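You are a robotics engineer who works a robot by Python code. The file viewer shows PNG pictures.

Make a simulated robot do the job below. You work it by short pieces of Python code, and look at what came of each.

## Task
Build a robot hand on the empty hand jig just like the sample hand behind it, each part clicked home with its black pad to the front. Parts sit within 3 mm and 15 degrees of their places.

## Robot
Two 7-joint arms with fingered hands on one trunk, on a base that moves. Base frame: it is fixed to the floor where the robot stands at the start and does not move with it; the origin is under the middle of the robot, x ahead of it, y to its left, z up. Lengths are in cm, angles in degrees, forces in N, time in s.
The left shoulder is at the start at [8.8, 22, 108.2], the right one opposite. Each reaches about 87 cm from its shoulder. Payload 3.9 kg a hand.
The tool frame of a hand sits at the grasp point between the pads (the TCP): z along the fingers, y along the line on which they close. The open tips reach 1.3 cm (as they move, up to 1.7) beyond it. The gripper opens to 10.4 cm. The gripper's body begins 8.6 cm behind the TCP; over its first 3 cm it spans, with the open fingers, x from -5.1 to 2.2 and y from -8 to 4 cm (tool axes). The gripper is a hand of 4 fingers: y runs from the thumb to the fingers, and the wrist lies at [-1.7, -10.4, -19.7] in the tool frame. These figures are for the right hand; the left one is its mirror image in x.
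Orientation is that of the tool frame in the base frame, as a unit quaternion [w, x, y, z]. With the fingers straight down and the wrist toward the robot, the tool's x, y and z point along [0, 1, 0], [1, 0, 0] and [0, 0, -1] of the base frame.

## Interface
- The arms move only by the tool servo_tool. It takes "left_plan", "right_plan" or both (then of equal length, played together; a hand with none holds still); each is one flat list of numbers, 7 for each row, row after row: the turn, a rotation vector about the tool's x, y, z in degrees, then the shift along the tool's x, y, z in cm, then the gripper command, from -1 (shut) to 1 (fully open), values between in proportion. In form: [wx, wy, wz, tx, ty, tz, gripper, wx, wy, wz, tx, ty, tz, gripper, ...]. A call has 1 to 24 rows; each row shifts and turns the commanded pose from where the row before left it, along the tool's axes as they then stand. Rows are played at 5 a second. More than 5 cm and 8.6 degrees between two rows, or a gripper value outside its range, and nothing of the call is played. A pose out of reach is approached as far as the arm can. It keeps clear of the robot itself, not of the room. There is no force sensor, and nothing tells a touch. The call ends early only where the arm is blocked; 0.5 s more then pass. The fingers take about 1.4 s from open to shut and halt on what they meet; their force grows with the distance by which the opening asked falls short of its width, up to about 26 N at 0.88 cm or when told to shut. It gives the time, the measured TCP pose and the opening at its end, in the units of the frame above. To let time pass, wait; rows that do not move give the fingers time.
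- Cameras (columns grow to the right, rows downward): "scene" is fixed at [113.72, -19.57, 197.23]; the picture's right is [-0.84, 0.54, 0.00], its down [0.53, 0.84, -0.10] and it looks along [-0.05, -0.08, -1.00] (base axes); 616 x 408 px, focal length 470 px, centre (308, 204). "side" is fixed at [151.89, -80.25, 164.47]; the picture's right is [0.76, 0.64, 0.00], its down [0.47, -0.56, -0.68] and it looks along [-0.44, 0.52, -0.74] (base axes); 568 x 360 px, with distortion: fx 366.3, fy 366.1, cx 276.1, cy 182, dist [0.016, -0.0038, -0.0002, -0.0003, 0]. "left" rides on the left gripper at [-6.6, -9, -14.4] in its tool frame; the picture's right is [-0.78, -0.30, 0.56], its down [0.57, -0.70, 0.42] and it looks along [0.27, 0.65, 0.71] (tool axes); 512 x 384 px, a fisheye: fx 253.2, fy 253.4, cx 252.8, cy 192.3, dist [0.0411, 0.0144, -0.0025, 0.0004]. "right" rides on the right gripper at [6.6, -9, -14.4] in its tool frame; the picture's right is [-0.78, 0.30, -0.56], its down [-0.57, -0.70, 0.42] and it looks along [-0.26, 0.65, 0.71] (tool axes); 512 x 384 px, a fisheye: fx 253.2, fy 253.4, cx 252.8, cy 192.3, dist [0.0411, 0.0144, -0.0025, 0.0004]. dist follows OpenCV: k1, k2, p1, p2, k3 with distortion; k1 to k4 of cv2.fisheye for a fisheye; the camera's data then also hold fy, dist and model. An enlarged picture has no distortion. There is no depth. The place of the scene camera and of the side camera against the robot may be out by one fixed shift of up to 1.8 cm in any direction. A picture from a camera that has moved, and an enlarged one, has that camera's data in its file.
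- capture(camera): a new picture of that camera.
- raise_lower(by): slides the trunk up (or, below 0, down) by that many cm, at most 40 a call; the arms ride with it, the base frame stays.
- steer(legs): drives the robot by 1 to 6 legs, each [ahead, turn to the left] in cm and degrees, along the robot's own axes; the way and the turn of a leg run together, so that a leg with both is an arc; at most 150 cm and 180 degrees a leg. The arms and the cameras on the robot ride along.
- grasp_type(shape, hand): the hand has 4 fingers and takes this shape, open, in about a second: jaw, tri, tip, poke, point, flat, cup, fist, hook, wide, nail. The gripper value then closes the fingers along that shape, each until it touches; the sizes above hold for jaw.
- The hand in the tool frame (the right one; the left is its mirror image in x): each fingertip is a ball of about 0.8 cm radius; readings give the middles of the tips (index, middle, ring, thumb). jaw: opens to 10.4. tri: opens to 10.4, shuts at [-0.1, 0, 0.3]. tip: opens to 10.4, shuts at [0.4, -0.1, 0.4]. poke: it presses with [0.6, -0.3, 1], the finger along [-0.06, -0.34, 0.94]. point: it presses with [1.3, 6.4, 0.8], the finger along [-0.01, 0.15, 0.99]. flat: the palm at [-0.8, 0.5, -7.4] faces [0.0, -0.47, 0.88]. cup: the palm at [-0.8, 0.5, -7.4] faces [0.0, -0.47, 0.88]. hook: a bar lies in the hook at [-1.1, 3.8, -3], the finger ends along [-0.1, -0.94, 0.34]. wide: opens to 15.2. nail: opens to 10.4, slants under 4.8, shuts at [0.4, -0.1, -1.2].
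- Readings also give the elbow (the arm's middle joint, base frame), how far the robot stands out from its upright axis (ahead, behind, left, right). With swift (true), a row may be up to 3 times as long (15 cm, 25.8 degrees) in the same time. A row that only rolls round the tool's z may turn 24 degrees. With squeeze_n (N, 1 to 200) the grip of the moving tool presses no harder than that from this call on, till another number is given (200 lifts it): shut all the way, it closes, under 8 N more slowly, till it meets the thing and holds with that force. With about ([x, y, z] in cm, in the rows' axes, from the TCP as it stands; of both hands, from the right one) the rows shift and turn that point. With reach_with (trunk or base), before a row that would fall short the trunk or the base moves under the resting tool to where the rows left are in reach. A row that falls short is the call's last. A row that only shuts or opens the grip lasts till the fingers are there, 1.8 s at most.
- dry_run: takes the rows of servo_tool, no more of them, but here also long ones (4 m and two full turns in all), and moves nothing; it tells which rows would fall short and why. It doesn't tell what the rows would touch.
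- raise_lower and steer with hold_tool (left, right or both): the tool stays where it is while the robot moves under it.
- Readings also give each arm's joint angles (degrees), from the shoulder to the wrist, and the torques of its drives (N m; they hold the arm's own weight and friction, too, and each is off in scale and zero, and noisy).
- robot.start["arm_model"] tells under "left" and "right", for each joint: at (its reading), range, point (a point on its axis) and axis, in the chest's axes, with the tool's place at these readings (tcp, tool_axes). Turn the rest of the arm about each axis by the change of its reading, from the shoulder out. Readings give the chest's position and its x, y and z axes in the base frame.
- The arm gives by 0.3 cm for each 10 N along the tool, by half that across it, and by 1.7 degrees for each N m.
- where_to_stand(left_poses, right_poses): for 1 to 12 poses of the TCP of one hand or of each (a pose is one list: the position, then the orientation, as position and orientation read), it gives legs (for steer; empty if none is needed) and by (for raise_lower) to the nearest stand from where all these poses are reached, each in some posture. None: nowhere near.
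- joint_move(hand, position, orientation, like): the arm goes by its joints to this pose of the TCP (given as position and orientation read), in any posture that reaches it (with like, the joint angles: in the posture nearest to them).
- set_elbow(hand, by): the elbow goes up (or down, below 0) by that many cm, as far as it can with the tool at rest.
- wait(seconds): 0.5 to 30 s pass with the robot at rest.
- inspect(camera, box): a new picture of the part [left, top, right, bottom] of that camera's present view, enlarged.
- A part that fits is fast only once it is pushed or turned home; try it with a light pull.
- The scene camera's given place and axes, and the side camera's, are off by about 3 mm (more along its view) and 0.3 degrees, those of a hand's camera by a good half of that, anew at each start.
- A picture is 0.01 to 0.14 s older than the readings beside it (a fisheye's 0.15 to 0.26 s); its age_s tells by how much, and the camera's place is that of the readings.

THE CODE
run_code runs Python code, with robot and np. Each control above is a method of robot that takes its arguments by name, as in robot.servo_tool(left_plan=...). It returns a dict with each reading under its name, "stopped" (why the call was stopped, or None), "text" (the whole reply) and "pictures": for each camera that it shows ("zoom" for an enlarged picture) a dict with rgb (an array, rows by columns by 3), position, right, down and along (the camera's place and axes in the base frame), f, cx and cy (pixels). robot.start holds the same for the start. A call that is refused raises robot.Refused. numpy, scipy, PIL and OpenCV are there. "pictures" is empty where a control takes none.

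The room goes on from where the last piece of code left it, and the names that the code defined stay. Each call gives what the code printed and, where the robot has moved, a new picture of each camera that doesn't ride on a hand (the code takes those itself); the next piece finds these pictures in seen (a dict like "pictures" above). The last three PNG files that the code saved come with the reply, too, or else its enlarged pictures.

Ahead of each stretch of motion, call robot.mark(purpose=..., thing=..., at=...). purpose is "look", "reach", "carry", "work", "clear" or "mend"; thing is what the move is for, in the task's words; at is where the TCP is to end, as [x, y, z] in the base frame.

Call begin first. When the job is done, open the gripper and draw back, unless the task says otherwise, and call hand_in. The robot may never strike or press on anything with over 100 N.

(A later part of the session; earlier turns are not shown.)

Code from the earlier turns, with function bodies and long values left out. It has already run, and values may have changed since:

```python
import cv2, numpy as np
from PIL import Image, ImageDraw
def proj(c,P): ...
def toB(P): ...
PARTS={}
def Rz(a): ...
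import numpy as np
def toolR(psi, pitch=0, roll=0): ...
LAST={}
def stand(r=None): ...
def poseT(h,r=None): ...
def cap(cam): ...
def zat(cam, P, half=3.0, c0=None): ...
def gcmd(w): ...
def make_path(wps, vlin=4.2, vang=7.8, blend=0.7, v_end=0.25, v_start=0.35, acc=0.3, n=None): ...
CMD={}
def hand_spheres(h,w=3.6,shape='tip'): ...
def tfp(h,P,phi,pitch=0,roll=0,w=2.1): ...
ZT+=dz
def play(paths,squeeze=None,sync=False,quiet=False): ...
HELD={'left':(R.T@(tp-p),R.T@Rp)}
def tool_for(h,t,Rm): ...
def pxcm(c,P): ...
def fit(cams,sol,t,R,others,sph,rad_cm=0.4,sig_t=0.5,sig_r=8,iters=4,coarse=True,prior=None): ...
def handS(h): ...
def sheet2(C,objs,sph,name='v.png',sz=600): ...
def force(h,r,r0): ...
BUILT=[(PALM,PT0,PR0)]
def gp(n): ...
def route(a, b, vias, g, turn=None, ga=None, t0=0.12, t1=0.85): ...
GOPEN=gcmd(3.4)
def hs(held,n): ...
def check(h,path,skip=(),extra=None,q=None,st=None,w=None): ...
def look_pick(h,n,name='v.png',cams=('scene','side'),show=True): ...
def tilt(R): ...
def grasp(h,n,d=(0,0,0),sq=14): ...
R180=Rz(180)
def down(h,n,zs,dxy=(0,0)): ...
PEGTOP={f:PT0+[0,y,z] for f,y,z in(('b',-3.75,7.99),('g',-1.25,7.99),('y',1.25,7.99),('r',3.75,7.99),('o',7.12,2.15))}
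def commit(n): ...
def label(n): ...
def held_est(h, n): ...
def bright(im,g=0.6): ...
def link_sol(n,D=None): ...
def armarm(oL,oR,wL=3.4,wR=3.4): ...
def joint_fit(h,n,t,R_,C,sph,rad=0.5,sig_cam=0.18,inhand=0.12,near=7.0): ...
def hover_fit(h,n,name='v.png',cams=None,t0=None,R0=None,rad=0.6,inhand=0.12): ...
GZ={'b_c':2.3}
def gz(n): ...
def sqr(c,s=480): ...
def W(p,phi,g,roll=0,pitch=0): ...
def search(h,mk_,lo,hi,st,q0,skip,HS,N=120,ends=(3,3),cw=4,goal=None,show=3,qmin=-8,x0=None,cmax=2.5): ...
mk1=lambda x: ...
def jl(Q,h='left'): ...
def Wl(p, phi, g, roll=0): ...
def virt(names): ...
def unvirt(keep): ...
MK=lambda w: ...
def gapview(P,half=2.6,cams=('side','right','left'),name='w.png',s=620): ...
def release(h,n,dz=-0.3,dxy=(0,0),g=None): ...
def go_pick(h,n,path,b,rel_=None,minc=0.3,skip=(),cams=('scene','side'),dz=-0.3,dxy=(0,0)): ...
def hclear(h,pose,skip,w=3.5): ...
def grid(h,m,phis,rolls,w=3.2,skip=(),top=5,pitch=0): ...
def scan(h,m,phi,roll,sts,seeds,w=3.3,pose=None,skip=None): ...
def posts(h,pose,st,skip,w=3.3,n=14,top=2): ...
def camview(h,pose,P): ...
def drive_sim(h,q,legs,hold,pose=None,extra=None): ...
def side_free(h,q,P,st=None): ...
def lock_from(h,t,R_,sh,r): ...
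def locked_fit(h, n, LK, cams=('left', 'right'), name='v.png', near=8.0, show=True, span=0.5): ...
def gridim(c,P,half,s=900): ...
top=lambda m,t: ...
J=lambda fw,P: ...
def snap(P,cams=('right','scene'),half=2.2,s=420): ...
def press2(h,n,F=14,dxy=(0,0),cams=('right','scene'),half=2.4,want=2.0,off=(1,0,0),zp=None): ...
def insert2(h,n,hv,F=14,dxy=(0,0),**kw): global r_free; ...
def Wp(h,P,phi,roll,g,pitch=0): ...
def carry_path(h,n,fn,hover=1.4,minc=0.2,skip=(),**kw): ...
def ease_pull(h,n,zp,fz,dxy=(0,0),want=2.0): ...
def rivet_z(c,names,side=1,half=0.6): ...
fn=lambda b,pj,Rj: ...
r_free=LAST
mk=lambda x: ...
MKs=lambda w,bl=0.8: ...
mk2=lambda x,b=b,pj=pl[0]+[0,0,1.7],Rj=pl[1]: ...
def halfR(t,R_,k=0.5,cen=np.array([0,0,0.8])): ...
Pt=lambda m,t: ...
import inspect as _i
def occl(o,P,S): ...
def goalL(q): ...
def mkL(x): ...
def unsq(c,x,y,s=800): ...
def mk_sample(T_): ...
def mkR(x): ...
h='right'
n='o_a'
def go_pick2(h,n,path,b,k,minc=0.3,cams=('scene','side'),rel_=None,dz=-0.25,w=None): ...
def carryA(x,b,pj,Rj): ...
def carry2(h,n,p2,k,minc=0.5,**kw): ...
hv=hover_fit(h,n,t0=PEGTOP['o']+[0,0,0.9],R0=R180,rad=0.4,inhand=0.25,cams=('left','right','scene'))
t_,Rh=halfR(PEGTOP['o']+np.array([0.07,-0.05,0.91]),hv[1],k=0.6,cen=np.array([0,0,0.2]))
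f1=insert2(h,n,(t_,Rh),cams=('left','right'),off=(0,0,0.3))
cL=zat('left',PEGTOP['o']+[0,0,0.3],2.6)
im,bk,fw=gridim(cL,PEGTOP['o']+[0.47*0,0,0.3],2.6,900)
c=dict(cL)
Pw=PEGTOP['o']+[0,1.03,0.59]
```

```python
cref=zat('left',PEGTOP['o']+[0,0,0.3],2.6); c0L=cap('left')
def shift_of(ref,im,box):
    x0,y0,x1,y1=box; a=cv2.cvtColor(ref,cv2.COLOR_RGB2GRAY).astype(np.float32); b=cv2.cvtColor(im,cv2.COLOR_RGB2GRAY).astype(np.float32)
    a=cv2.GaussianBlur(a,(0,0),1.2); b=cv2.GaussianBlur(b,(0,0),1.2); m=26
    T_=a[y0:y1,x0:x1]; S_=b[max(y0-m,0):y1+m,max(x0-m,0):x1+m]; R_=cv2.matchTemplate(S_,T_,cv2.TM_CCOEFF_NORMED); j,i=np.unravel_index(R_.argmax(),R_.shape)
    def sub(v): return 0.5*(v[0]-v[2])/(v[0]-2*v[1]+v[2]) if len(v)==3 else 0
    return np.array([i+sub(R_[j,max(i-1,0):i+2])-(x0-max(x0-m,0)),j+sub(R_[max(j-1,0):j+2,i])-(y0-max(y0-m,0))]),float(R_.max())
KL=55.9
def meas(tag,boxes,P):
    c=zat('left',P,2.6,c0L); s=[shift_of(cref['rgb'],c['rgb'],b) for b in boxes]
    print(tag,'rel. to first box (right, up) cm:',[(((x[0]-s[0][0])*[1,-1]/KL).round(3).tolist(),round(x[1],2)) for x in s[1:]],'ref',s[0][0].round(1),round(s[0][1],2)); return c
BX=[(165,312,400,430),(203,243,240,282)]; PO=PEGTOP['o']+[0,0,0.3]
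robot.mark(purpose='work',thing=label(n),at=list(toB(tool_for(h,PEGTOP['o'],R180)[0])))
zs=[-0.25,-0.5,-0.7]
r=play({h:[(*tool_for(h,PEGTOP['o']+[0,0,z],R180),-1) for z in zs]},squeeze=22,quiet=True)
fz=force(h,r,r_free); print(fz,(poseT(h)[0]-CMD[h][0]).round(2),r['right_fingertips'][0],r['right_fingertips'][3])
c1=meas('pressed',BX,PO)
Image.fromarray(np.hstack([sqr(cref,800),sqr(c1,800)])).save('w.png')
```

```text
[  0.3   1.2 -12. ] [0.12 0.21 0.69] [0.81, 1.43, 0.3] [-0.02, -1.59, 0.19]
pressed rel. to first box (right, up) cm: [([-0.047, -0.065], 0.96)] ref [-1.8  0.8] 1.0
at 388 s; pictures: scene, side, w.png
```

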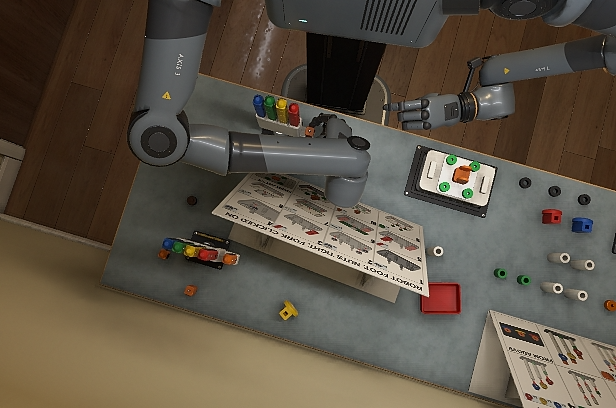

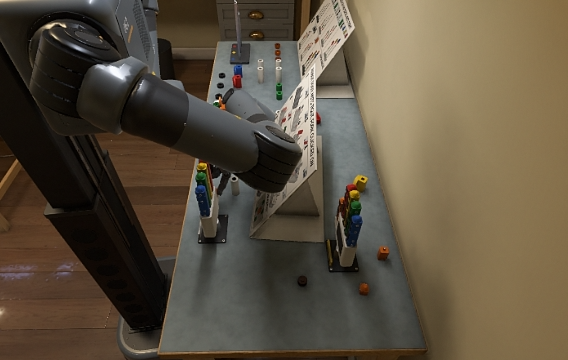

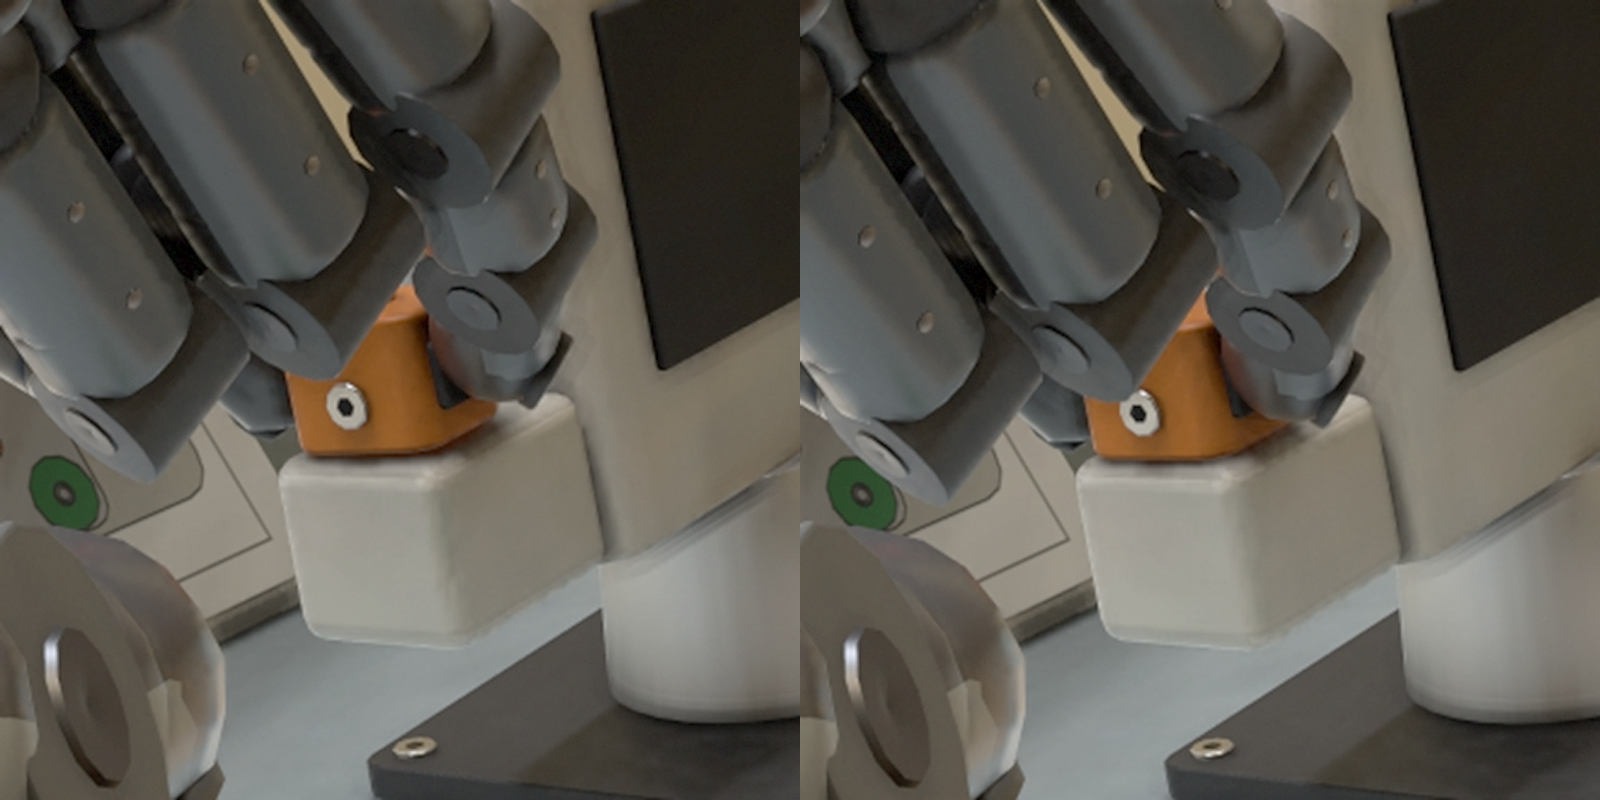

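```python
def stepz(z,tag,dxy=(0,0),via=()):
    r=down(h,n,list(via)+[z],dxy); fz=force(h,r,r_free); print('z %.2f'%z,'F',fz,'lag',(poseT(h)[0]-CMD[h][0]).round(2),'thumb',r[h+'_fingertips'][3]); return meas(tag,BX,PO),fz
c2,fz=stepz(-0.88,'press more',(-0.03,-0.03))
z=-0.88+(-fz[2]-2.5)/30
c3,fz=stepz(z,'eased',(-0.03,-0.03),via=[(z-0.88)/2])
Image.fromarray(np.hstack([sqr(c2,800),sqr(c3,800)])).save('w.png'); z_now=z
```

```text
z -0.88 F [ -0.8   1.9 -16.1] lag [0.1  0.29 0.73] thumb [0.18, -1.57, 0.21]
press more rel. to first box (right, up) cm: [([-0.047, -0.06], 0.96)] ref [-2.2 -0.4] 1.0
z -0.43 F [-1.1 -0.6 -5.2] lag [0.03 0.19 0.33] thumb [0.0, -1.54, 0.15]
eased rel. to first box (right, up) cm: [([-0.041, -0.057], 0.95)] ref [ 0.3 -0.8] 1.0
at 390 s; pictures: scene, side, w.png
```

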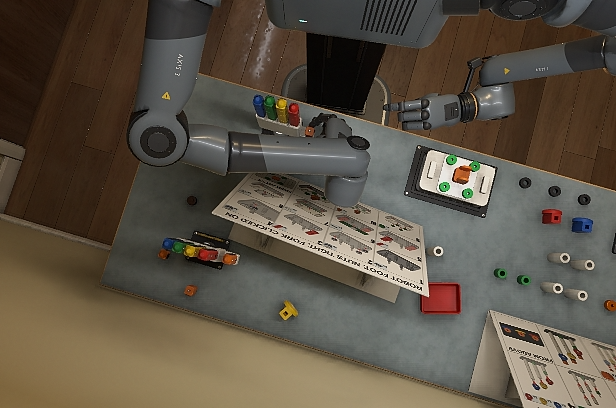

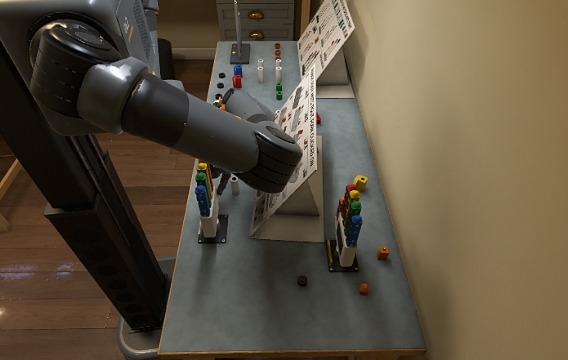

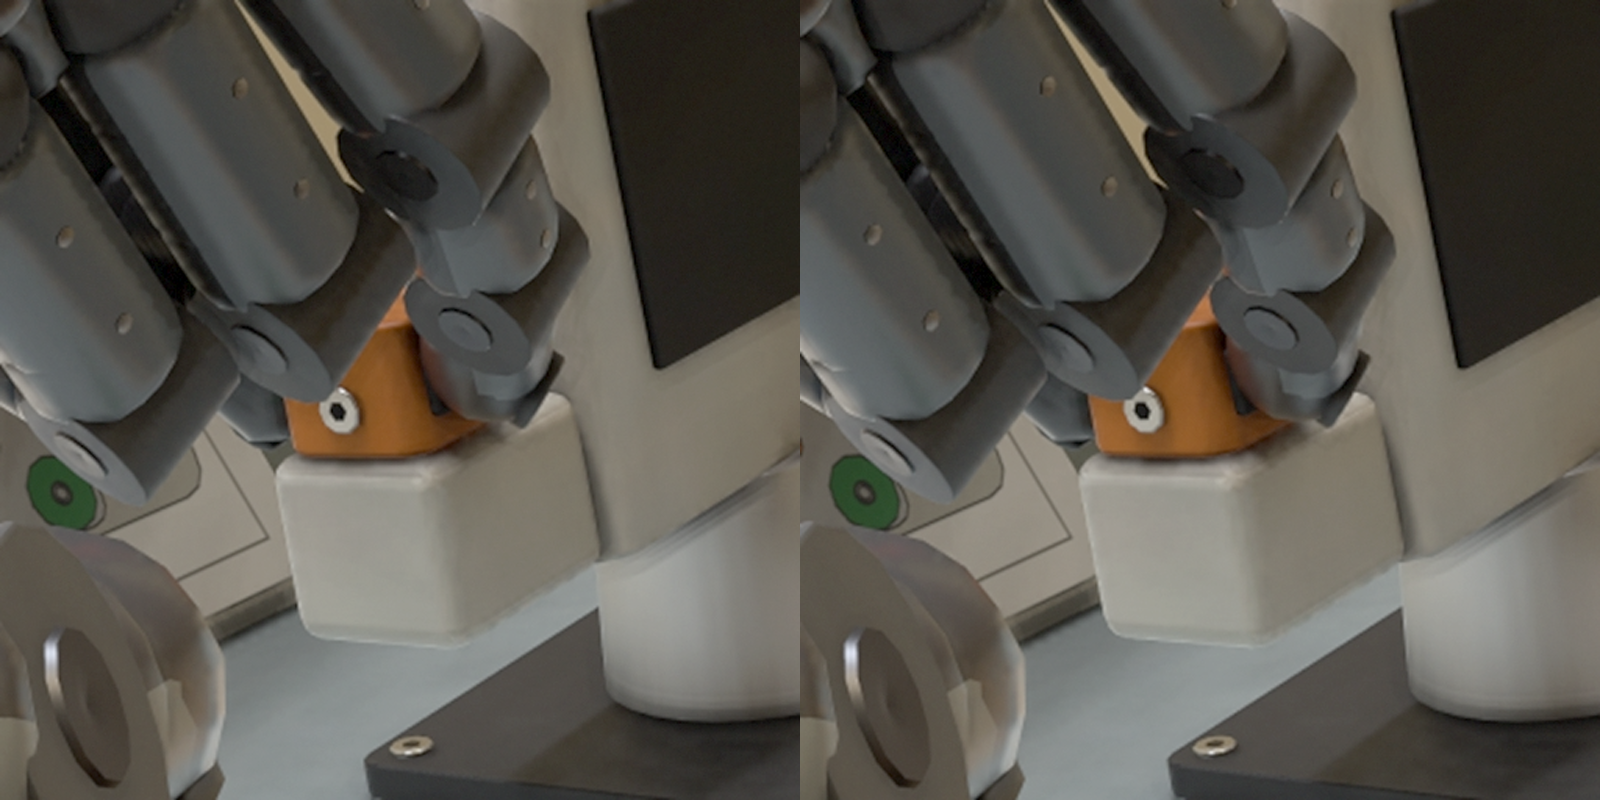

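```python
c4,fz=stepz(z_now+0.17,'zero',(-0.03,-0.03)); z_now+=0.17
dz=float(np.clip((2.5-fz[2])/38,0.05,0.16)); z_now+=dz
c5,fz=stepz(z_now,'pull',(-0.03,-0.03))
Image.fromarray(np.hstack([sqr(c4,800),sqr(c5,800)])).save('w.png')
```

```text
z -0.26 F [-0.4 -3.2  0.3] lag [0.05 0.24 0.36] thumb [0.0, -1.54, 0.15]
zero rel. to first box (right, up) cm: [([-0.044, -0.055], 0.99)] ref [ 0.7 -0.8] 1.0
z -0.20 F [-0.7 -2.6  3. ] lag [0.04 0.26 0.3 ] thumb [0.0, -1.54, 0.15]
pull rel. to first box (right, up) cm: [([-0.037, -0.048], 0.99)] ref [ 1.4 -0. ] 1.0
at 390 s; pictures: scene, side, w.png
```

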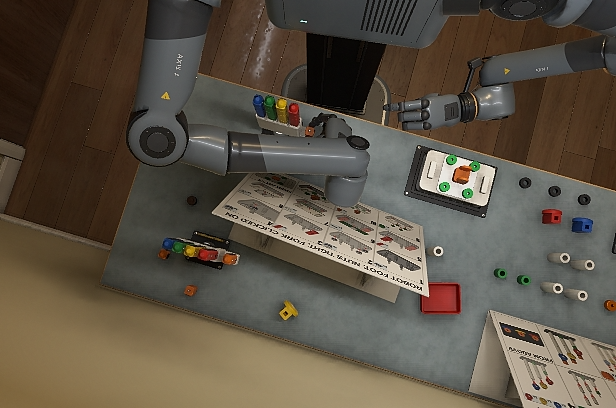

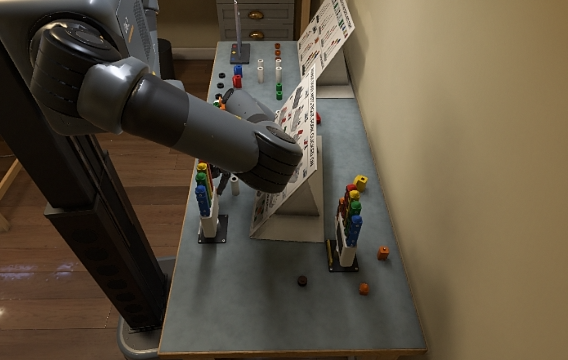

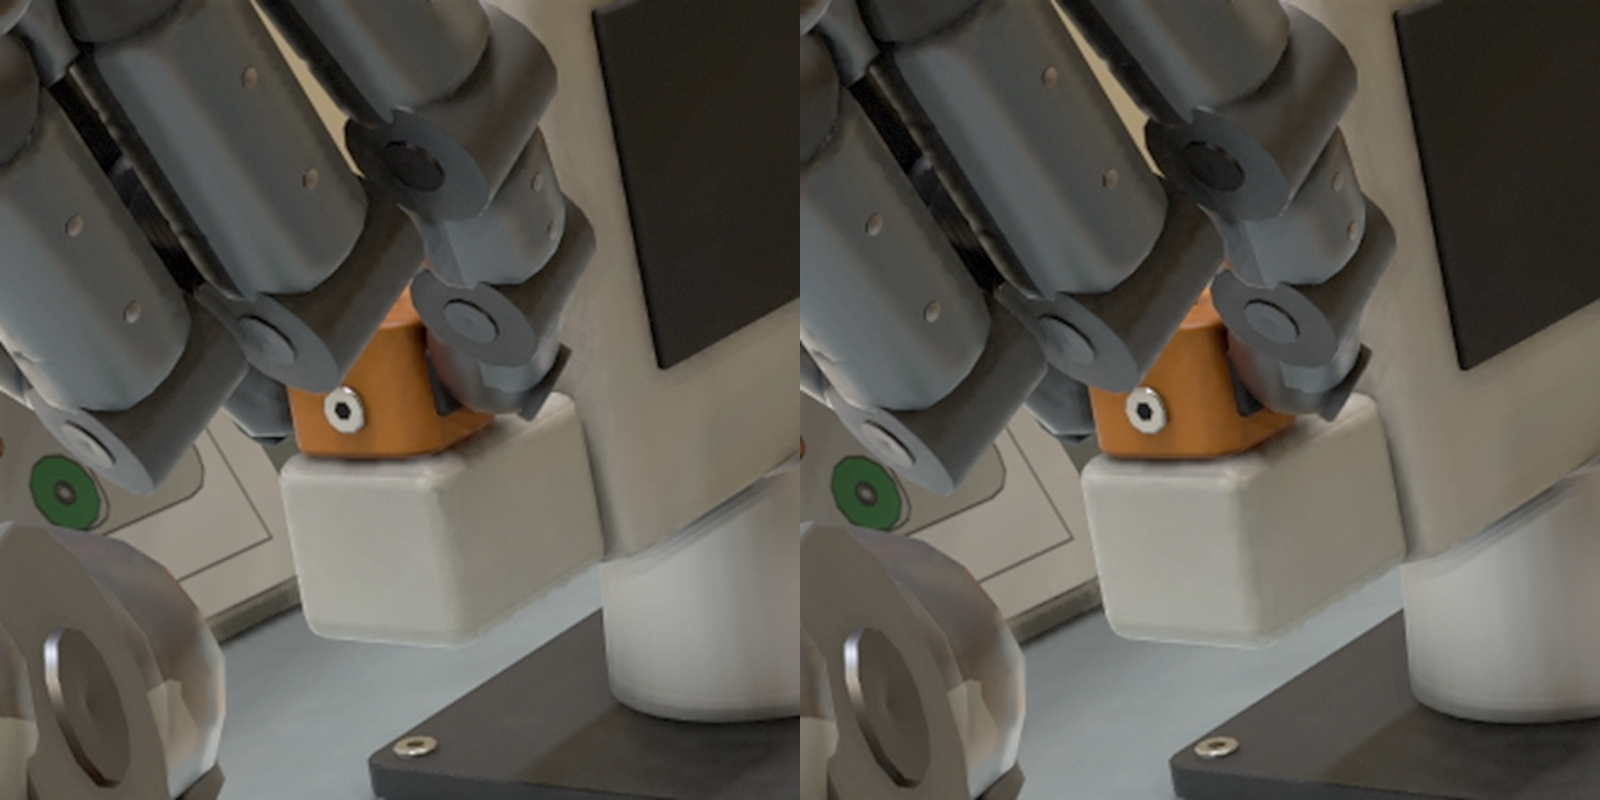

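```python
commit('o_a'); n='o_c'; GZ['o_c']=2.8; st=stand(); q0=np.array(LAST['right_joint angles']); a0=(CMD[h][0]+[0,0,-0.15],CMD[h][1])
for phi,roll in [(1,54),(0,55),(-1,55),(0,56)]:
    b=tfp(h,gp(n),phi,0,roll); print(phi,roll,hclear(h,b,(n,),3.2)[:4])
bC=tfp(h,gp(n),0,0,55); gC=gcmd(3.2); HS2=hand_spheres(h,3.25)
def reachC(x):
    u1=(a0[0]+[0.2,1.4,2.6],a0[1]); u2=(a0[0]+[x[0],x[1],x[2]],a0[1])
    m2=(np.array([x[3],x[4],x[5]]),toolR(x[6],x[7],x[8])); m1=(np.array([x[9],x[10],x[11]]),toolR(x[12],x[13],x[14]))
    pre=(bC[0]-bC[1][:,2]*x[15]+[x[16],0,x[17]],bC[1])
    W=[(a0[0],a0[1],GOPEN),(*u1,GOPEN),(*u2,GOPEN)]+route(u2,m2,[],gC,turn=x[6]-180)[1:]+route(m2,m1,[],gC,turn=x[12]-x[6])[1:]+route(m1,pre,[],gC,turn=0-x[12])[1:]+[(bC[0]-bC[1][:,2]*2.0+[0,0,0.3],bC[1],gC),(bC[0],bC[1],gC)]
    return MK(W)
lo=[0,2,4, -1,2,111,135,0,20, 22,-34,96,20,-15,10, 5,-1.5,0]; hi=[3,4,10, 6,11,118,172,25,50, 36,-20,112,80,15,55, 10,0,4]
rR=search(h,reachC,lo,hi,st,q0,(n,'table'),HS2,N=500,ends=(3,6),cmax=3.2,cw=4,goal=lambda q:0)
pR=rR[6]; o,s=check(h,pR,skip=(n,))
for i in list(range(0,len(o)-6,3))+list(range(len(o)-6,len(o))): print(i,pR[i][0].round(1),o[i][1].round(),o[i][2][:3],o[i][4].round())
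print('armarm',armarm([LAST['left_joint angles']],[x[1] for x in o]))
```

```text
1 54 [(0.77, 'table', 20), (0.87, 'wall', 3), (1.29, 'sample', 50), (2.92, 'o_b', 36)]
0 55 [(0.68, 'table', 20), (0.92, 'wall', 3), (1.41, 'sample', 50), (2.68, 'o_b', 36)]
-1 55 [(0.68, 'table', 20), (0.98, 'wall', 3), (1.25, 'sample', 50), (2.59, 'o_b', 36)]
0 56 [(0.58, 'table', 20), (0.92, 'wall', 3), (1.69, 'sample', 50), (2.53, 'o_b', 36)]
  sc 18.2 [0.0, 3.0, 6.0, -1.0, 10.0, 115.0, 149.0, 21.0, 41.0, 33.0, -25.0, 109.0, 28.0, -10.0, 10.0, 6.0, -1.0, 2.0] dq 9 m 18 c 3.3 36 rows; end [ 29.  55. -54.  68. 137. -17.  -4.]
  sc 18.1 [1.0, 3.0, 8.0, -1.0, 11.0, 116.0, 153.0, 20.0, 46.0, 33.0, -30.0, 107.0, 23.0, -9.0, 15.0, 5.0, -0.0, 0.0] dq 9 m 18 c 3.6 36 rows; end [ 32.  56. -58.  67. 145. -17.  -9.]
  sc 17.9 [1.0, 3.0, 7.0, 1.0, 10.0, 116.0, 150.0, 23.0, 41.0, 33.0, -29.0, 108.0, 25.0, -13.0, 11.0, 5.0, -0.0, 1.0] dq 9 m 19 c 3.3 37 rows; end [ 30.  55. -55.  68. 138. -17.  -4.]
   36 rows ok [(0.59, 'Bo', 26), (0.68, 'table', 37), (0.93, 'wall', 20), (1.1, 'palm', 50)] body 7.9 q [ 29.  55. -54.  68. 137. -17.  -4.] el [  5. -31. 122.] maxdq 9.0 margin 18
0 [-0.1  8.2 92.5] [ 60.  26. -94. 107. 102. -85. -58.] [(0.59, 'Bo', 26), (1.1, 'palm', 50), (2.29, 'Br', 50)] [ 15. -13. 124.]
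3 [ -0.2  10.4 101.2] [ 64.  29. -84. 112. 115. -89. -52.] [(4.06, 'Br', 50), (5.27, 'palm', 50), (6.5, 'By', 50)] [ 16. -14. 126.]
6 [ -0.7   9.7 113.2] [ 63.  41. -69. 117. 140. -91. -47.] [(5.74, 'Br', 50), (6.98, 'By', 50), (8.36, 'card', 16)] [ 16. -20. 129.]
9 [  4.4   4.2 113.9] [ 57.  64. -62. 124. 142. -84. -50.] [(6.57, 'By', 50), (7.17, 'Br', 26), (7.62, 'Bg', 50)] [ 11. -30. 133.]
12 [ 10.3  -2.  112.9] [ 51.  84. -58. 126. 143. -75. -54.] [(7.05, 'card', 54), (9.11, 'By', 26), (9.39, 'Bg', 26)] [  4. -36. 138.]
15 [ 16.3  -8.2 111.9] [ 47.  98. -57. 123. 144. -65. -55.] [(3.32, 'card', 37), (9.66, 'cardrib', 37), (11.36, 'sample', 37)] [ -1. -38. 142.]
18 [ 22.2 -14.5 110.9] [ 45. 106. -59. 119. 141. -53. -47.] [(6.11, 'card', 20), (7.33, 'sample', 37), (12.92, 'cardrib', 23)] [ -4. -39. 144.]
21 [ 28.1 -20.7 109.9] [ 44. 107. -61. 115. 128. -44. -28.] [(6.24, 'sample', 26), (12.38, 'wall', 34), (13.6, 'card', 22)] [ -4. -39. 144.]
24 [ 33.4 -24.3 107.6] [ 44. 101. -63. 107. 114. -40.  -3.] [(7.56, 'wall', 34), (8.86, 'sample', 26), (18.74, 'o_b', 26)] [ -2. -39. 142.]
27 [ 36.8 -20.2 101.5] [ 41.  88. -64.  95. 122. -32.   4.] [(4.87, 'wall', 27), (6.63, 'sample', 50), (12.74, 'o_b', 26)] [  1. -38. 137.]
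30 [ 40.1 -16.1  95.4] [ 32.  74. -58.  83. 135. -22.   2.] [(2.72, 'wall', 20), (3.45, 'sample', 47), (7.14, 'o_b', 50)] [  3. -36. 130.]
31 [ 41.2 -14.5  93.2] [ 29.  68. -55.  78. 139. -20.  -0.] [(1.87, 'wall', 20), (3.33, 'sample', 47), (5.38, 'o_b', 40)] [  3. -35. 127.]
32 [ 41.8 -12.7  91.1] [ 28.  63. -53.  74. 139. -19.  -2.] [(1.34, 'wall', 20), (3.26, 'sample', 44), (3.7, 'o_b', 40)] [  4. -33. 124.]
33 [ 42.1 -11.   89.4] [ 29.  59. -54.  71. 138. -18.  -3.] [(1.08, 'wall', 20), (2.18, 'table', 37), (2.95, 'sample', 67)] [  4. -32. 123.]
34 [42.2 -9.9 88.3] [ 29.  56. -54.  69. 137. -18.  -3.] [(0.96, 'wall', 20), (1.11, 'table', 37), (1.85, 'sample', 67)] [  5. -31. 122.]
35 [42.2 -9.5 87.9] [ 29.  55. -54.  68. 137. -17.  -4.] [(0.68, 'table', 37), (0.93, 'wall', 20), (1.41, 'sample', 67)] [  5. -31. 122.]
armarm 6.3
at 390 s; pictures: none, as the robot has not moved
```

```python
def reachC2(x,back=3.4):
    u1=(a0[0]+[0.2,1.4,2.6],a0[1]); u2=(a0[0]+[x[0],x[1],x[2]],a0[1])
    m2=(np.array([x[3],x[4],x[5]]),toolR(x[6],x[7],x[8])); m1=(np.array([x[9],x[10],x[11]]),toolR(x[12],x[13],x[14]))
    pre=(bC[0]-bC[1][:,2]*x[15]+[x[16],0,x[17]],bC[1])
    W=[(a0[0],a0[1],GOPEN),(*u1,GOPEN),(*u2,GOPEN)]+route(u2,m2,[],gC,turn=x[6]-180)[1:]+route(m2,m1,[],gC,turn=x[12]-x[6])[1:]+route(m1,pre,[],gC,turn=0-x[12])[1:]+[(bC[0]-bC[1][:,2]*back+[-0.1,0,0.3],bC[1],gC)]
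    return MK(W)
xR=rR[1].copy(); xR[1]=2.8; xR[15]=6.5; xR[16]=-0.7; xR[17]=1.2; xR[10]=-27
pR=reachC2(xR); print(len(pR))
res_=go_pick2(h,n,pR,bC,(len(pR)+1)//2,minc=0.4,rel_='o_a',dz=-0.15)
```

```text
36
   36 rows ok [(0.59, 'Bo', 26), (1.08, 'palm', 50), (1.13, 'wall', 20), (2.27, 'Br', 50)] body 8.0 q [ 29.  61. -54.  71. 140. -19.  -4.] el [  4. -33. 124.] maxdq 9.0 margin 18
mid q [ 45. 104. -57. 120. 144. -60. -54.] planned [ 45. 104. -58. 120. 144. -59. -54.]
t=400.3 right p [ 42.01 -12.3   90.26] err (array([-0.01, -0.03,  0.16]), array([0.08, 0.28, 0.06])) w 3.38 q [ 28.  60. -52.  72. 138. -20.  -2.] el [  4. -33. 124.] st [-22.45   9.47   7.65 136.47] [(1.16, 'wall', 20), (1.74, 'o_c', 26), (3.19, 'table', 37)]
hand cam: link off map [ 0.17 -0.06] yaw -4.2/-5.2 [(('right', 224, 0.67), 0.13)] tips in link frame [[2.33, -2.56, 5.1], [-2.63, -2.79, 5.17]]
at 400 s; pictures: scene, side, v.png
```

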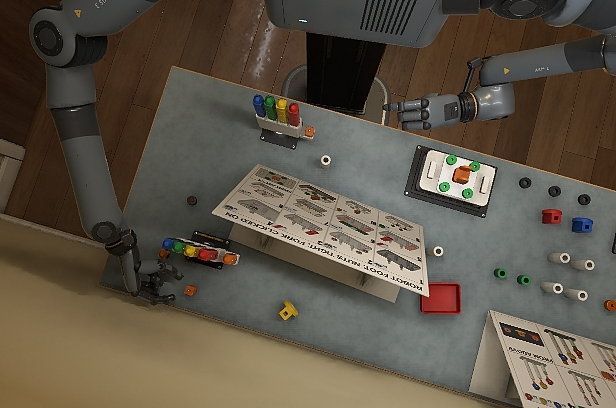

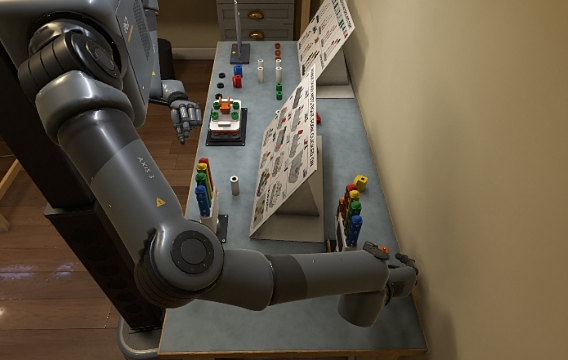

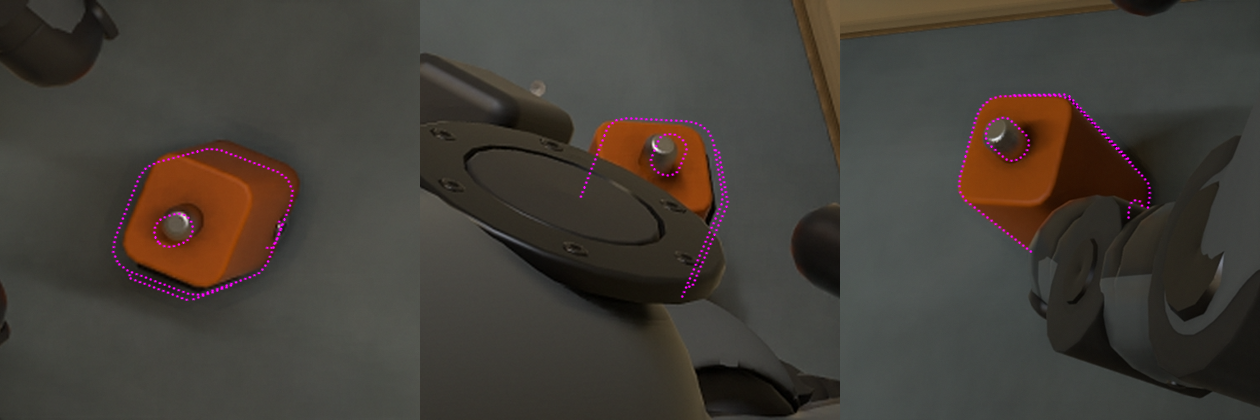

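```python
pt,Rt=poseT(h); T=np.array(LAST[h+'_fingertips'])@Rt.T+pt
c=zat('scene',np.array([42,-11.5,90.]),6); im,bk,fw=gridim(c,np.array([42.3,-11.5,90.]),6,900); im=np.ascontiguousarray(im); k=pxcm(c,T[0])*900/(12*pxcm(c,np.array([42.3,-11.5,90.])))
for p in T[[0,3]]:
    u,v=fw(p)[0]; cv2.circle(im,(int(u),int(v)),int(0.8*k),(255,0,255),1); print(p.round(2),u,v)
u,v=fw(np.r_[PARTS[n]['xy'],PARTS[n]['top']])[0]; cv2.drawMarker(im,(int(u),int(v)),(0,255,255),cv2.MARKER_CROSS,14,1)
print(J(fw,T[0]).round(0))
cc=meas('o_a free',BX,PO)
Image.fromarray(np.hstack([im,sqr(cc,900)])).save('w.png')
```

```text
[ 44.44 -11.81  90.39] 370.12495753118446 602.7024085641826
[ 39.48 -11.67  90.47] 492.7111457692821 242.48410570626743
[[-23.  72. -22.]
 [ 74.  21.   7.]]
o_a free rel. to first box (right, up) cm: [([-0.049, -0.048], 0.93)] ref [ 0.2 -0.6] 0.93
at 400 s; pictures: w.png
```

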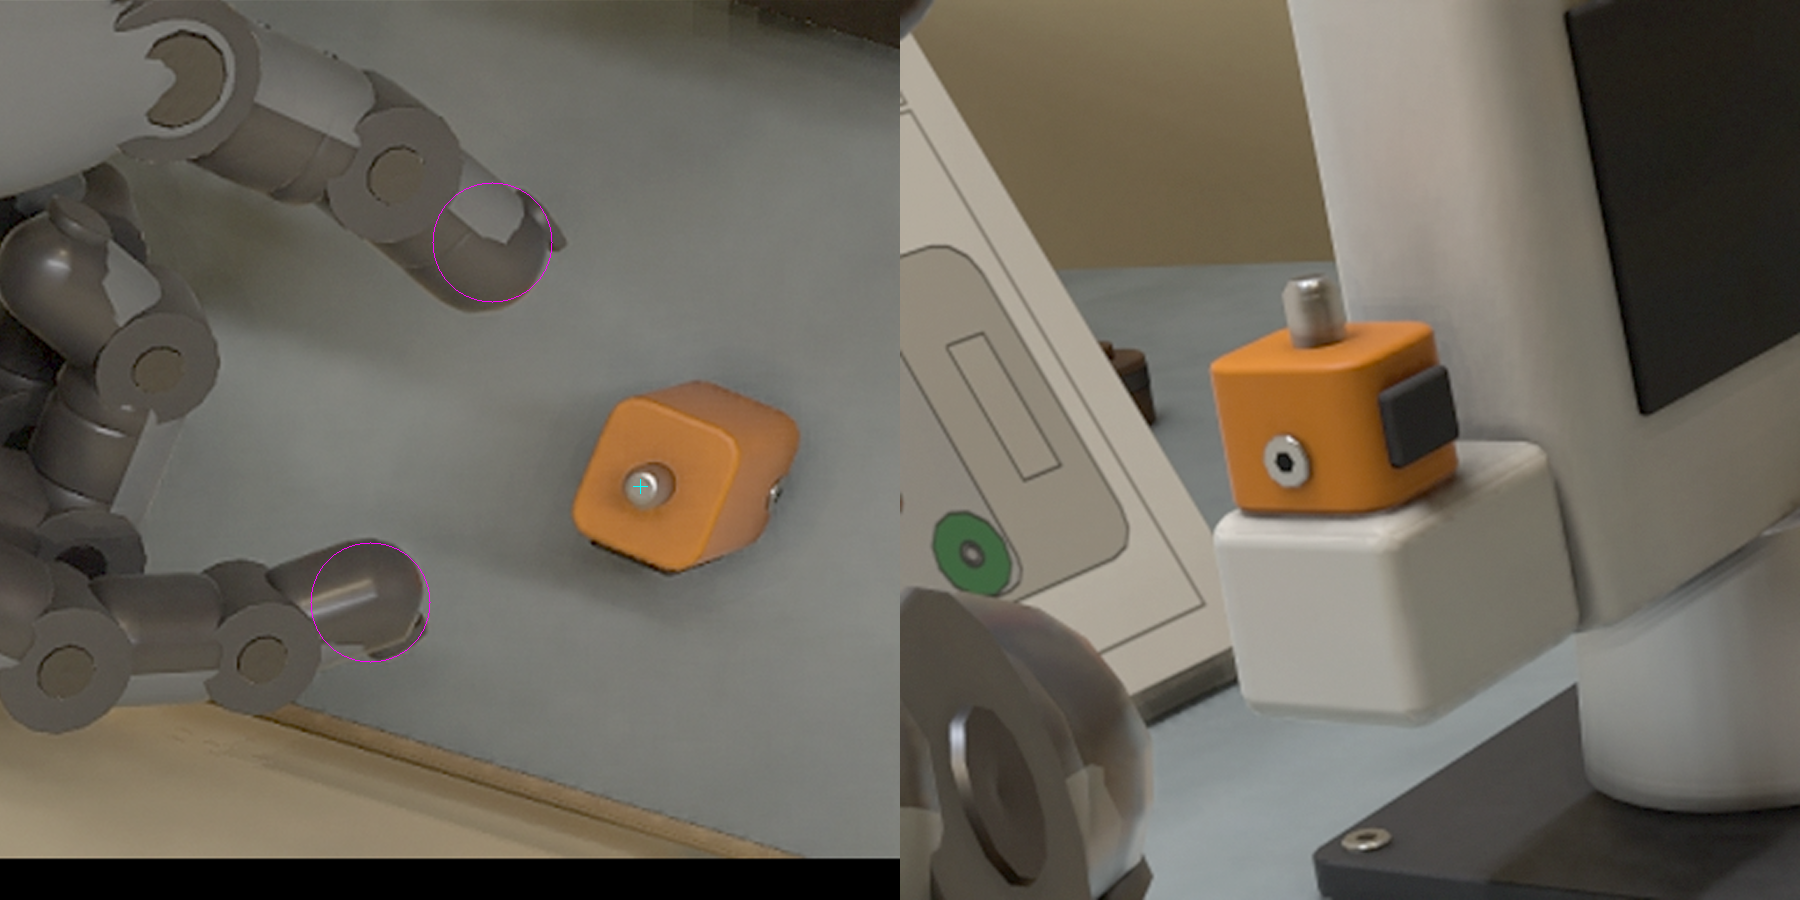

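```python
p0,R0=CMD[h]; pe=bC[0]+[0.03,0.08,-0.03]
path=MKs([(p0,R0,gC),(pe-bC[1][:,2]*1.7+[0,0,0.1],bC[1],gC),(pe,bC[1],gC)]); path=make_path([(p0,R0,gC),(pe-bC[1][:,2]*1.7+[0,0,0.1],bC[1],gC),(pe,bC[1],gC)],n=4,v_end=.2,v_start=.4)
o,s=check(h,path); print([p[0].round(2) for p in path])
play({h:path}); res_=look_pick(h,n,cams=('scene',))
pt,Rt=poseT(h); T=np.array(LAST[h+'_fingertips'])@Rt.T+pt; print('tips rel. map',((T[[0,3]]-np.r_[PARTS[n]['xy'],ZT])@Rz(PARTS[n]['yaw'])).round(2))
```

```text
4 rows ok [(0.24, 'o_c', 50), (0.65, 'table', 37), (0.89, 'wall', 20), (1.33, 'sample', 67)] body 23.4 q [ 29.  54. -54.  67. 136. -18.  -4.] el [  5. -30. 122.] maxdq 2.0 margin 26
[array([ 42.09, -11.64,  89.59]), array([ 42.19, -10.53,  88.7 ]), array([42.24, -9.73, 88.07]), array([42.26, -9.41, 87.82])]
t=401.5 right p [42.21 -9.36 87.98] err (array([-0.04,  0.04,  0.16]), array([ 0.19,  0.38, -0.06])) w 3.38 q [ 29.  55. -54.  68. 136. -17.  -2.] el [  5. -31. 122.] st [-22.43   9.48   7.65 136.47] [(0.42, 'o_c', 50), (0.84, 'table', 37), (0.96, 'wall', 20)]
hand cam: link off map [ 0.17 -0.01] yaw -6.2/-5.2 [(('right', 147, 0.8), 0.13)] tips in link frame [[2.31, 0.41, 2.91], [-2.64, 0.01, 3.0]]
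tips rel. map [[ 2.49  0.38  2.9 ]
 [-2.47  0.07  2.99]]
at 402 s; pictures: scene, side, v.png
```

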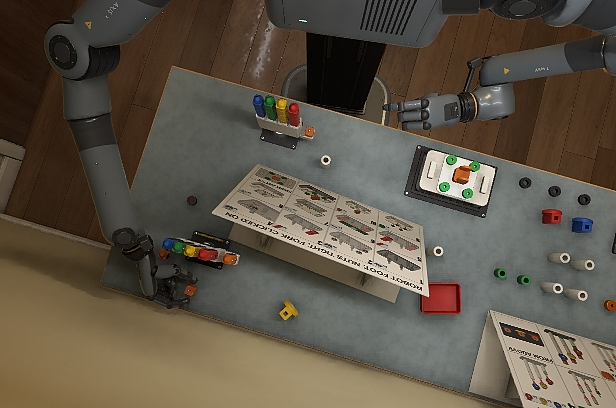

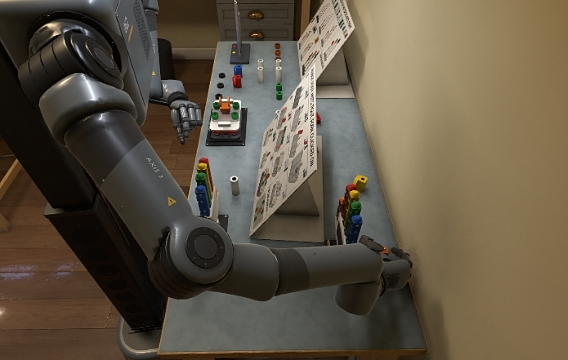

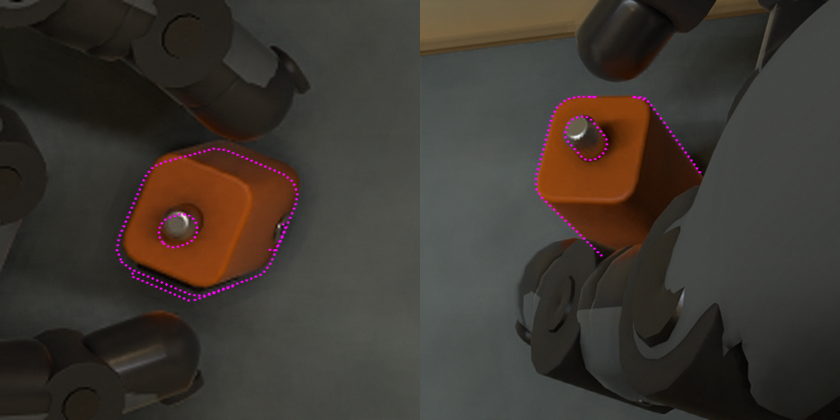

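```python
c=grasp(h,n,(0.06,-0.08,-0.08),18); keepH=HELD[h]
P=PARTS[n]; sph=handS(h); sol=link_sol(n); C={cam:zat(cam,np.r_[P['xy'],ZT+2.0],3.6) for cam in('right','scene')}
t,R_,info=fit([C['scene']],sol,np.r_[P['xy'],ZT],Rz(0),[],sph,rad_cm=0.35,prior=lambda t,R:np.array([R[0,2]/0.04,R[1,2]/0.04,(t[2]-ZT)/0.03]))
pt,Rt=poseT(h); T=np.array(LAST[h+'_fingertips'])[[0,3]]@Rt.T+pt
print('scene fit',t,tilt(R_),info,'tips in link',((T-t)@R_).round(2).tolist())
sheet2(C,[[(sol,t,R_)]],sph,'v.png',sz=600)
```

```text
closed w 1.54 tips [[0.88, 1.38, 0.39], [-0.26, -1.65, 0.16]] link [42.23 -9.26 85.09] [-1.5  1.9  1.9] [(('right', 88, 0.81), 0.07)] tips in link frame [[1.62, 0.28, 3.07], [-1.61, 0.03, 2.87]]
scene fit [42.24 -9.11 85.21] [-2.4  0.4  0.9] [(('scene', 125, 0.78), 0.09)] tips in link [[1.65, 0.23, 2.91], [-1.58, -0.08, 2.78]]
at 403 s; pictures: scene, side, v.png
```

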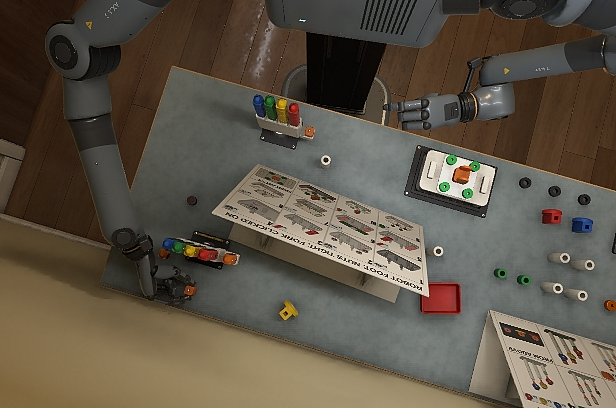

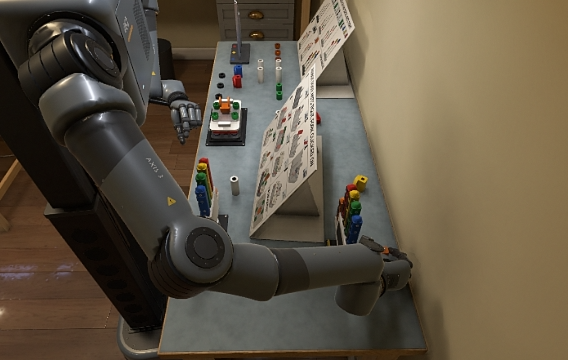

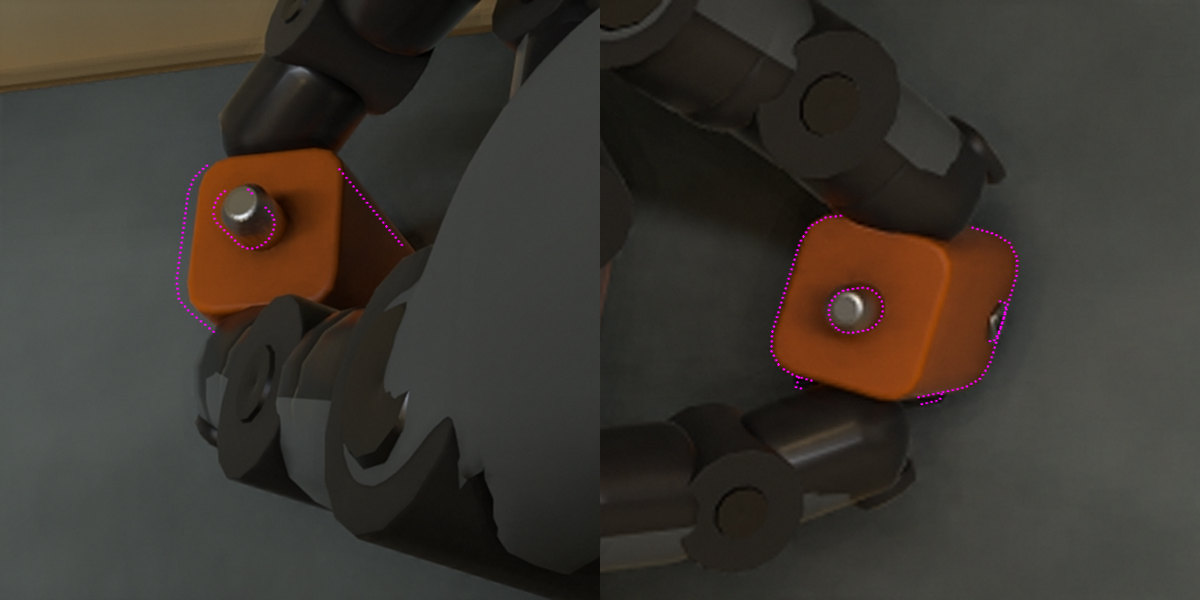

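```python
HELD[h]=(Rt.T@(t-pt),Rt.T@R_); HELD[h]=held_est(h,n); hd=HELD[h]
HSc=np.vstack([hand_spheres(h,2.1),hs(hd,n)]); Rj=R180@hd[1].T; pj=PEGTOP['o']+[0,0.1,1.7]-Rj@hd[0]; st=stand(); qA=np.array(LAST['right_joint angles']); b0=CMD[h]
def carryC(x):
    u1=(b0[0]+[-0.15,-0.7,1.5],b0[1]); u2=(b0[0]+[x[15],x[16],x[17]],b0[1])
    m1=(np.array([x[0],x[1],x[2]]),toolR(x[3],x[4],x[5])); m2=(np.array([x[6],x[7],x[8]]),toolR(x[9],x[10],x[11])); pre=(pj+[x[12],x[13],x[14]],Rj)
    W=[(*b0,-1),(*u1,-1),(*u2,-1)]+route(u2,m1,[],-1,turn=x[3])[1:]+route(m1,m2,[],-1,turn=x[9]-x[3])[1:]+route(m2,pre,[],-1,turn=180-x[9])[1:]+[(pj+[0,0.6,1.2],Rj,-1),(pj,Rj,-1)]
    return MK(W)
rC=search(h,carryC,[24,-32,100,15,-15,0, -1,4,112,135,0,20, 0,2,4, -1.5,-7,4],[36,-21,114,70,15,50, 6,12,120,172,25,55, 2,4,10, -0.3,-3,8],st,qA,('table',),HSc,N=380,ends=(5,4),cmax=3.6,cw=4,goal=lambda q:-15*(q[5]>0),x0=[33,-26,109,28,-10,10,-1,11,117,149,21,41,0.5,3,6,-0.7,-5,5.5])
pC=rC[6]; o2,s2=check(h,pC,skip=('table',),extra=hs(hd,n),w=2.1)
for i in [0,1,2,3,4]+list(range(6,len(o2),3))+[len(o2)-1]: print(i,pC[i][0].round(1),o2[i][1].round(),o2[i][2][:2],o2[i][4].round())
aa=armarm([LAST['left_joint angles']],[x[1] for x in o2]); print('armarm',aa)
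if rC[4]>2.5 and rC[3]>10 and len(pC)<=48 and aa>3: hv=carry2(h,n,pC,(len(pC)+1)//2,inhand=0.25)
```

```text
sc 18.8 [32.0, -28.0, 110.0, 26.0, -15.0, 7.0, 2.0, 11.0, 118.0, 161.0, 18.0, 33.0, 0.0, 3.0, 6.0, -1.0, -3.0, 5.0] dq 8 m 18 c 4.0 38 rows; end [ 70.  15. -99.  98. 116. -94. -44.]
  sc 18.8 [32.0, -31.0, 110.0, 19.0, -13.0, 4.0, 3.0, 12.0, 117.0, 156.0, 21.0, 33.0, 1.0, 3.0, 7.0, -1.0, -3.0, 5.0] dq 9 m 18 c 4.0 39 rows; end [  73.   14. -101.   98.  118.  -92.  -45.]
  sc 18.7 [34.0, -26.0, 111.0, 24.0, -7.0, 10.0, 1.0, 11.0, 118.0, 153.0, 19.0, 32.0, 0.0, 4.0, 7.0, -1.0, -4.0, 7.0] dq 9 m 18 c 3.9 38 rows; end [ 70.  15. -99.  98. 116. -94. -44.]
   38 rows ok [(0.95, 'Bo', 71), (1.07, 'palm', 71), (1.21, 'wall', 20), (1.34, 'Br', 71)] body 9.7 q [ 70.  15. -99.  98. 116. -94. -44.] el [ 16.  -6. 127.] maxdq 8.0 margin 18
0 [ 42.1 -10.1  88.8] [ 29.  57. -54.  70. 136. -18.  -2.] [(1.21, 'wall', 20), (1.98, 'sample', 67)] [  4. -31. 123.]
1 [ 41.7 -11.1  90.6] [ 29.  61. -55.  74. 137. -17.  -0.] [(1.64, 'wall', 20), (2.71, 'sample', 44)] [  4. -33. 124.]
2 [ 40.9 -12.6  92.9] [ 30.  67. -57.  80. 137. -17.   2.] [(2.32, 'wall', 20), (2.59, 'sample', 44)] [  3. -34. 127.]
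3 [ 39.9 -14.5  95.1] [ 34.  73. -61.  84. 135. -20.   5.] [(2.48, 'sample', 47), (3.12, 'wall', 20)] [  3. -35. 130.]
4 [ 38.8 -16.4  97.1] [ 38.  79. -66.  88. 131. -23.   7.] [(3.3, 'sample', 49), (3.73, 'wall', 27)] [  3. -36. 133.]
6 [ 36.8 -20.1 101.1] [ 45.  87. -70.  94. 122. -33.   7.] [(4.77, 'wall', 27), (6.17, 'sample', 73)] [  2. -37. 137.]
9 [ 33.6 -25.8 107.2] [ 51.  99. -70. 103. 112. -44.   1.] [(7.06, 'wall', 34), (10.5, 'sample', 25)] [ -1. -38. 142.]
12 [ 29.4 -24.3 110.5] [ 52. 106. -67. 113. 118. -47. -18.] [(9.42, 'sample', 23), (10.97, 'wall', 34)] [ -4. -38. 145.]
15 [ 24.4 -17.8 111.9] [ 53. 107. -65. 119. 131. -53. -39.] [(8.16, 'sample', 71), (9.35, 'card', 20)] [ -4. -38. 145.]
18 [ 19.5 -11.3 113.3] [ 55. 102. -63. 123. 138. -63. -52.] [(4.94, 'card', 30), (9.98, 'sample', 37)] [ -2. -38. 144.]
21 [ 14.5  -4.8 114.6] [ 58.  91. -61. 125. 140. -73. -56.] [(6.39, 'card', 40), (9.74, 'cardrib', 71)] [  2. -37. 141.]
24 [  9.6   1.7 116. ] [ 63.  73. -62. 125. 141. -83. -55.] [(10.13, 'By', 71), (10.65, 'Br', 71)] [  9. -32. 138.]
27 [  4.6   8.3 117.4] [ 69.  50. -65. 118. 143. -92. -53.] [(9.43, 'Br', 71), (10.12, 'By', 71)] [ 16. -23. 134.]
30 [  1.5  11.1 113.2] [ 74.  32. -75. 111. 137. -97. -48.] [(7.04, 'Br', 71), (8.86, 'By', 71)] [ 18. -14. 132.]
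33 [ -0.   10.6 103.9] [ 75.  16. -91. 102. 124. -97. -40.] [(4.25, 'Br', 73), (6.33, 'palm', 71)] [ 17.  -6. 130.]
36 [-0.3  7.9 97.5] [ 71.  15. -99.  99. 116. -94. -43.] [(1.35, 'palm', 72), (1.52, 'Bo', 71)] [ 16.  -6. 127.]
37 [-0.3  7.7 96.9] [ 70.  15. -99.  98. 116. -94. -44.] [(0.95, 'Bo', 71), (1.07, 'palm', 71)] [ 16.  -6. 127.]
armarm 5.7
   38 rows ok [(0.95, 'Bo', 71), (1.07, 'palm', 71), (1.21, 'wall', 20), (1.34, 'Br', 71)] body 9.7 q [ 70.  15. -99.  98. 116. -94. -44.] el [ 16.  -6. 127.] maxdq 8.0 margin 18
mid q [ 51. 103. -58. 124. 139. -64. -51.] planned [ 55. 102. -63. 123. 138. -63. -52.] w 1.54
t=412.2 right p [-0.25  7.91 97.03] err (array([0.01, 0.25, 0.12]), array([ 0.2 ,  0.15, -0.1 ])) w 1.54 q [ 70.  15. -99.  99. 116. -94. -43.] el [ 16.  -6. 127.] st [-22.33   9.66   7.65 136.29] [(1.57, 'palm', 50), (1.87, 'Br', 50), (3.52, 'Bo', 50)]
tips [0.88, 1.38, 0.39] [0.03, -1.73, 0.2]
link - seat [-0.13  0.12  2.14] by cmd [0.  0.1 1.7] cam shift {'left': array([ 0.22, -0.37,  0.18]), 'right': array([-0.26, -0.17, -0.26])} tilt x,y / yaw [ -0.5   2.3 178.7] 
   [('sc-l', 82, 0.88, 0.19), ('le-l', 107, 0.94, 0.1), ('le-r', 277, 0.88, 0.25), ('ri-l', 74, 0.8, 0.28), ('ri-r', 142, 1.0, 0.19)] tips in link [[1.74, 0.33, 2.39], [-1.48, 0.11, 2.33]]
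at 412 s; pictures: scene, side, v.png
```

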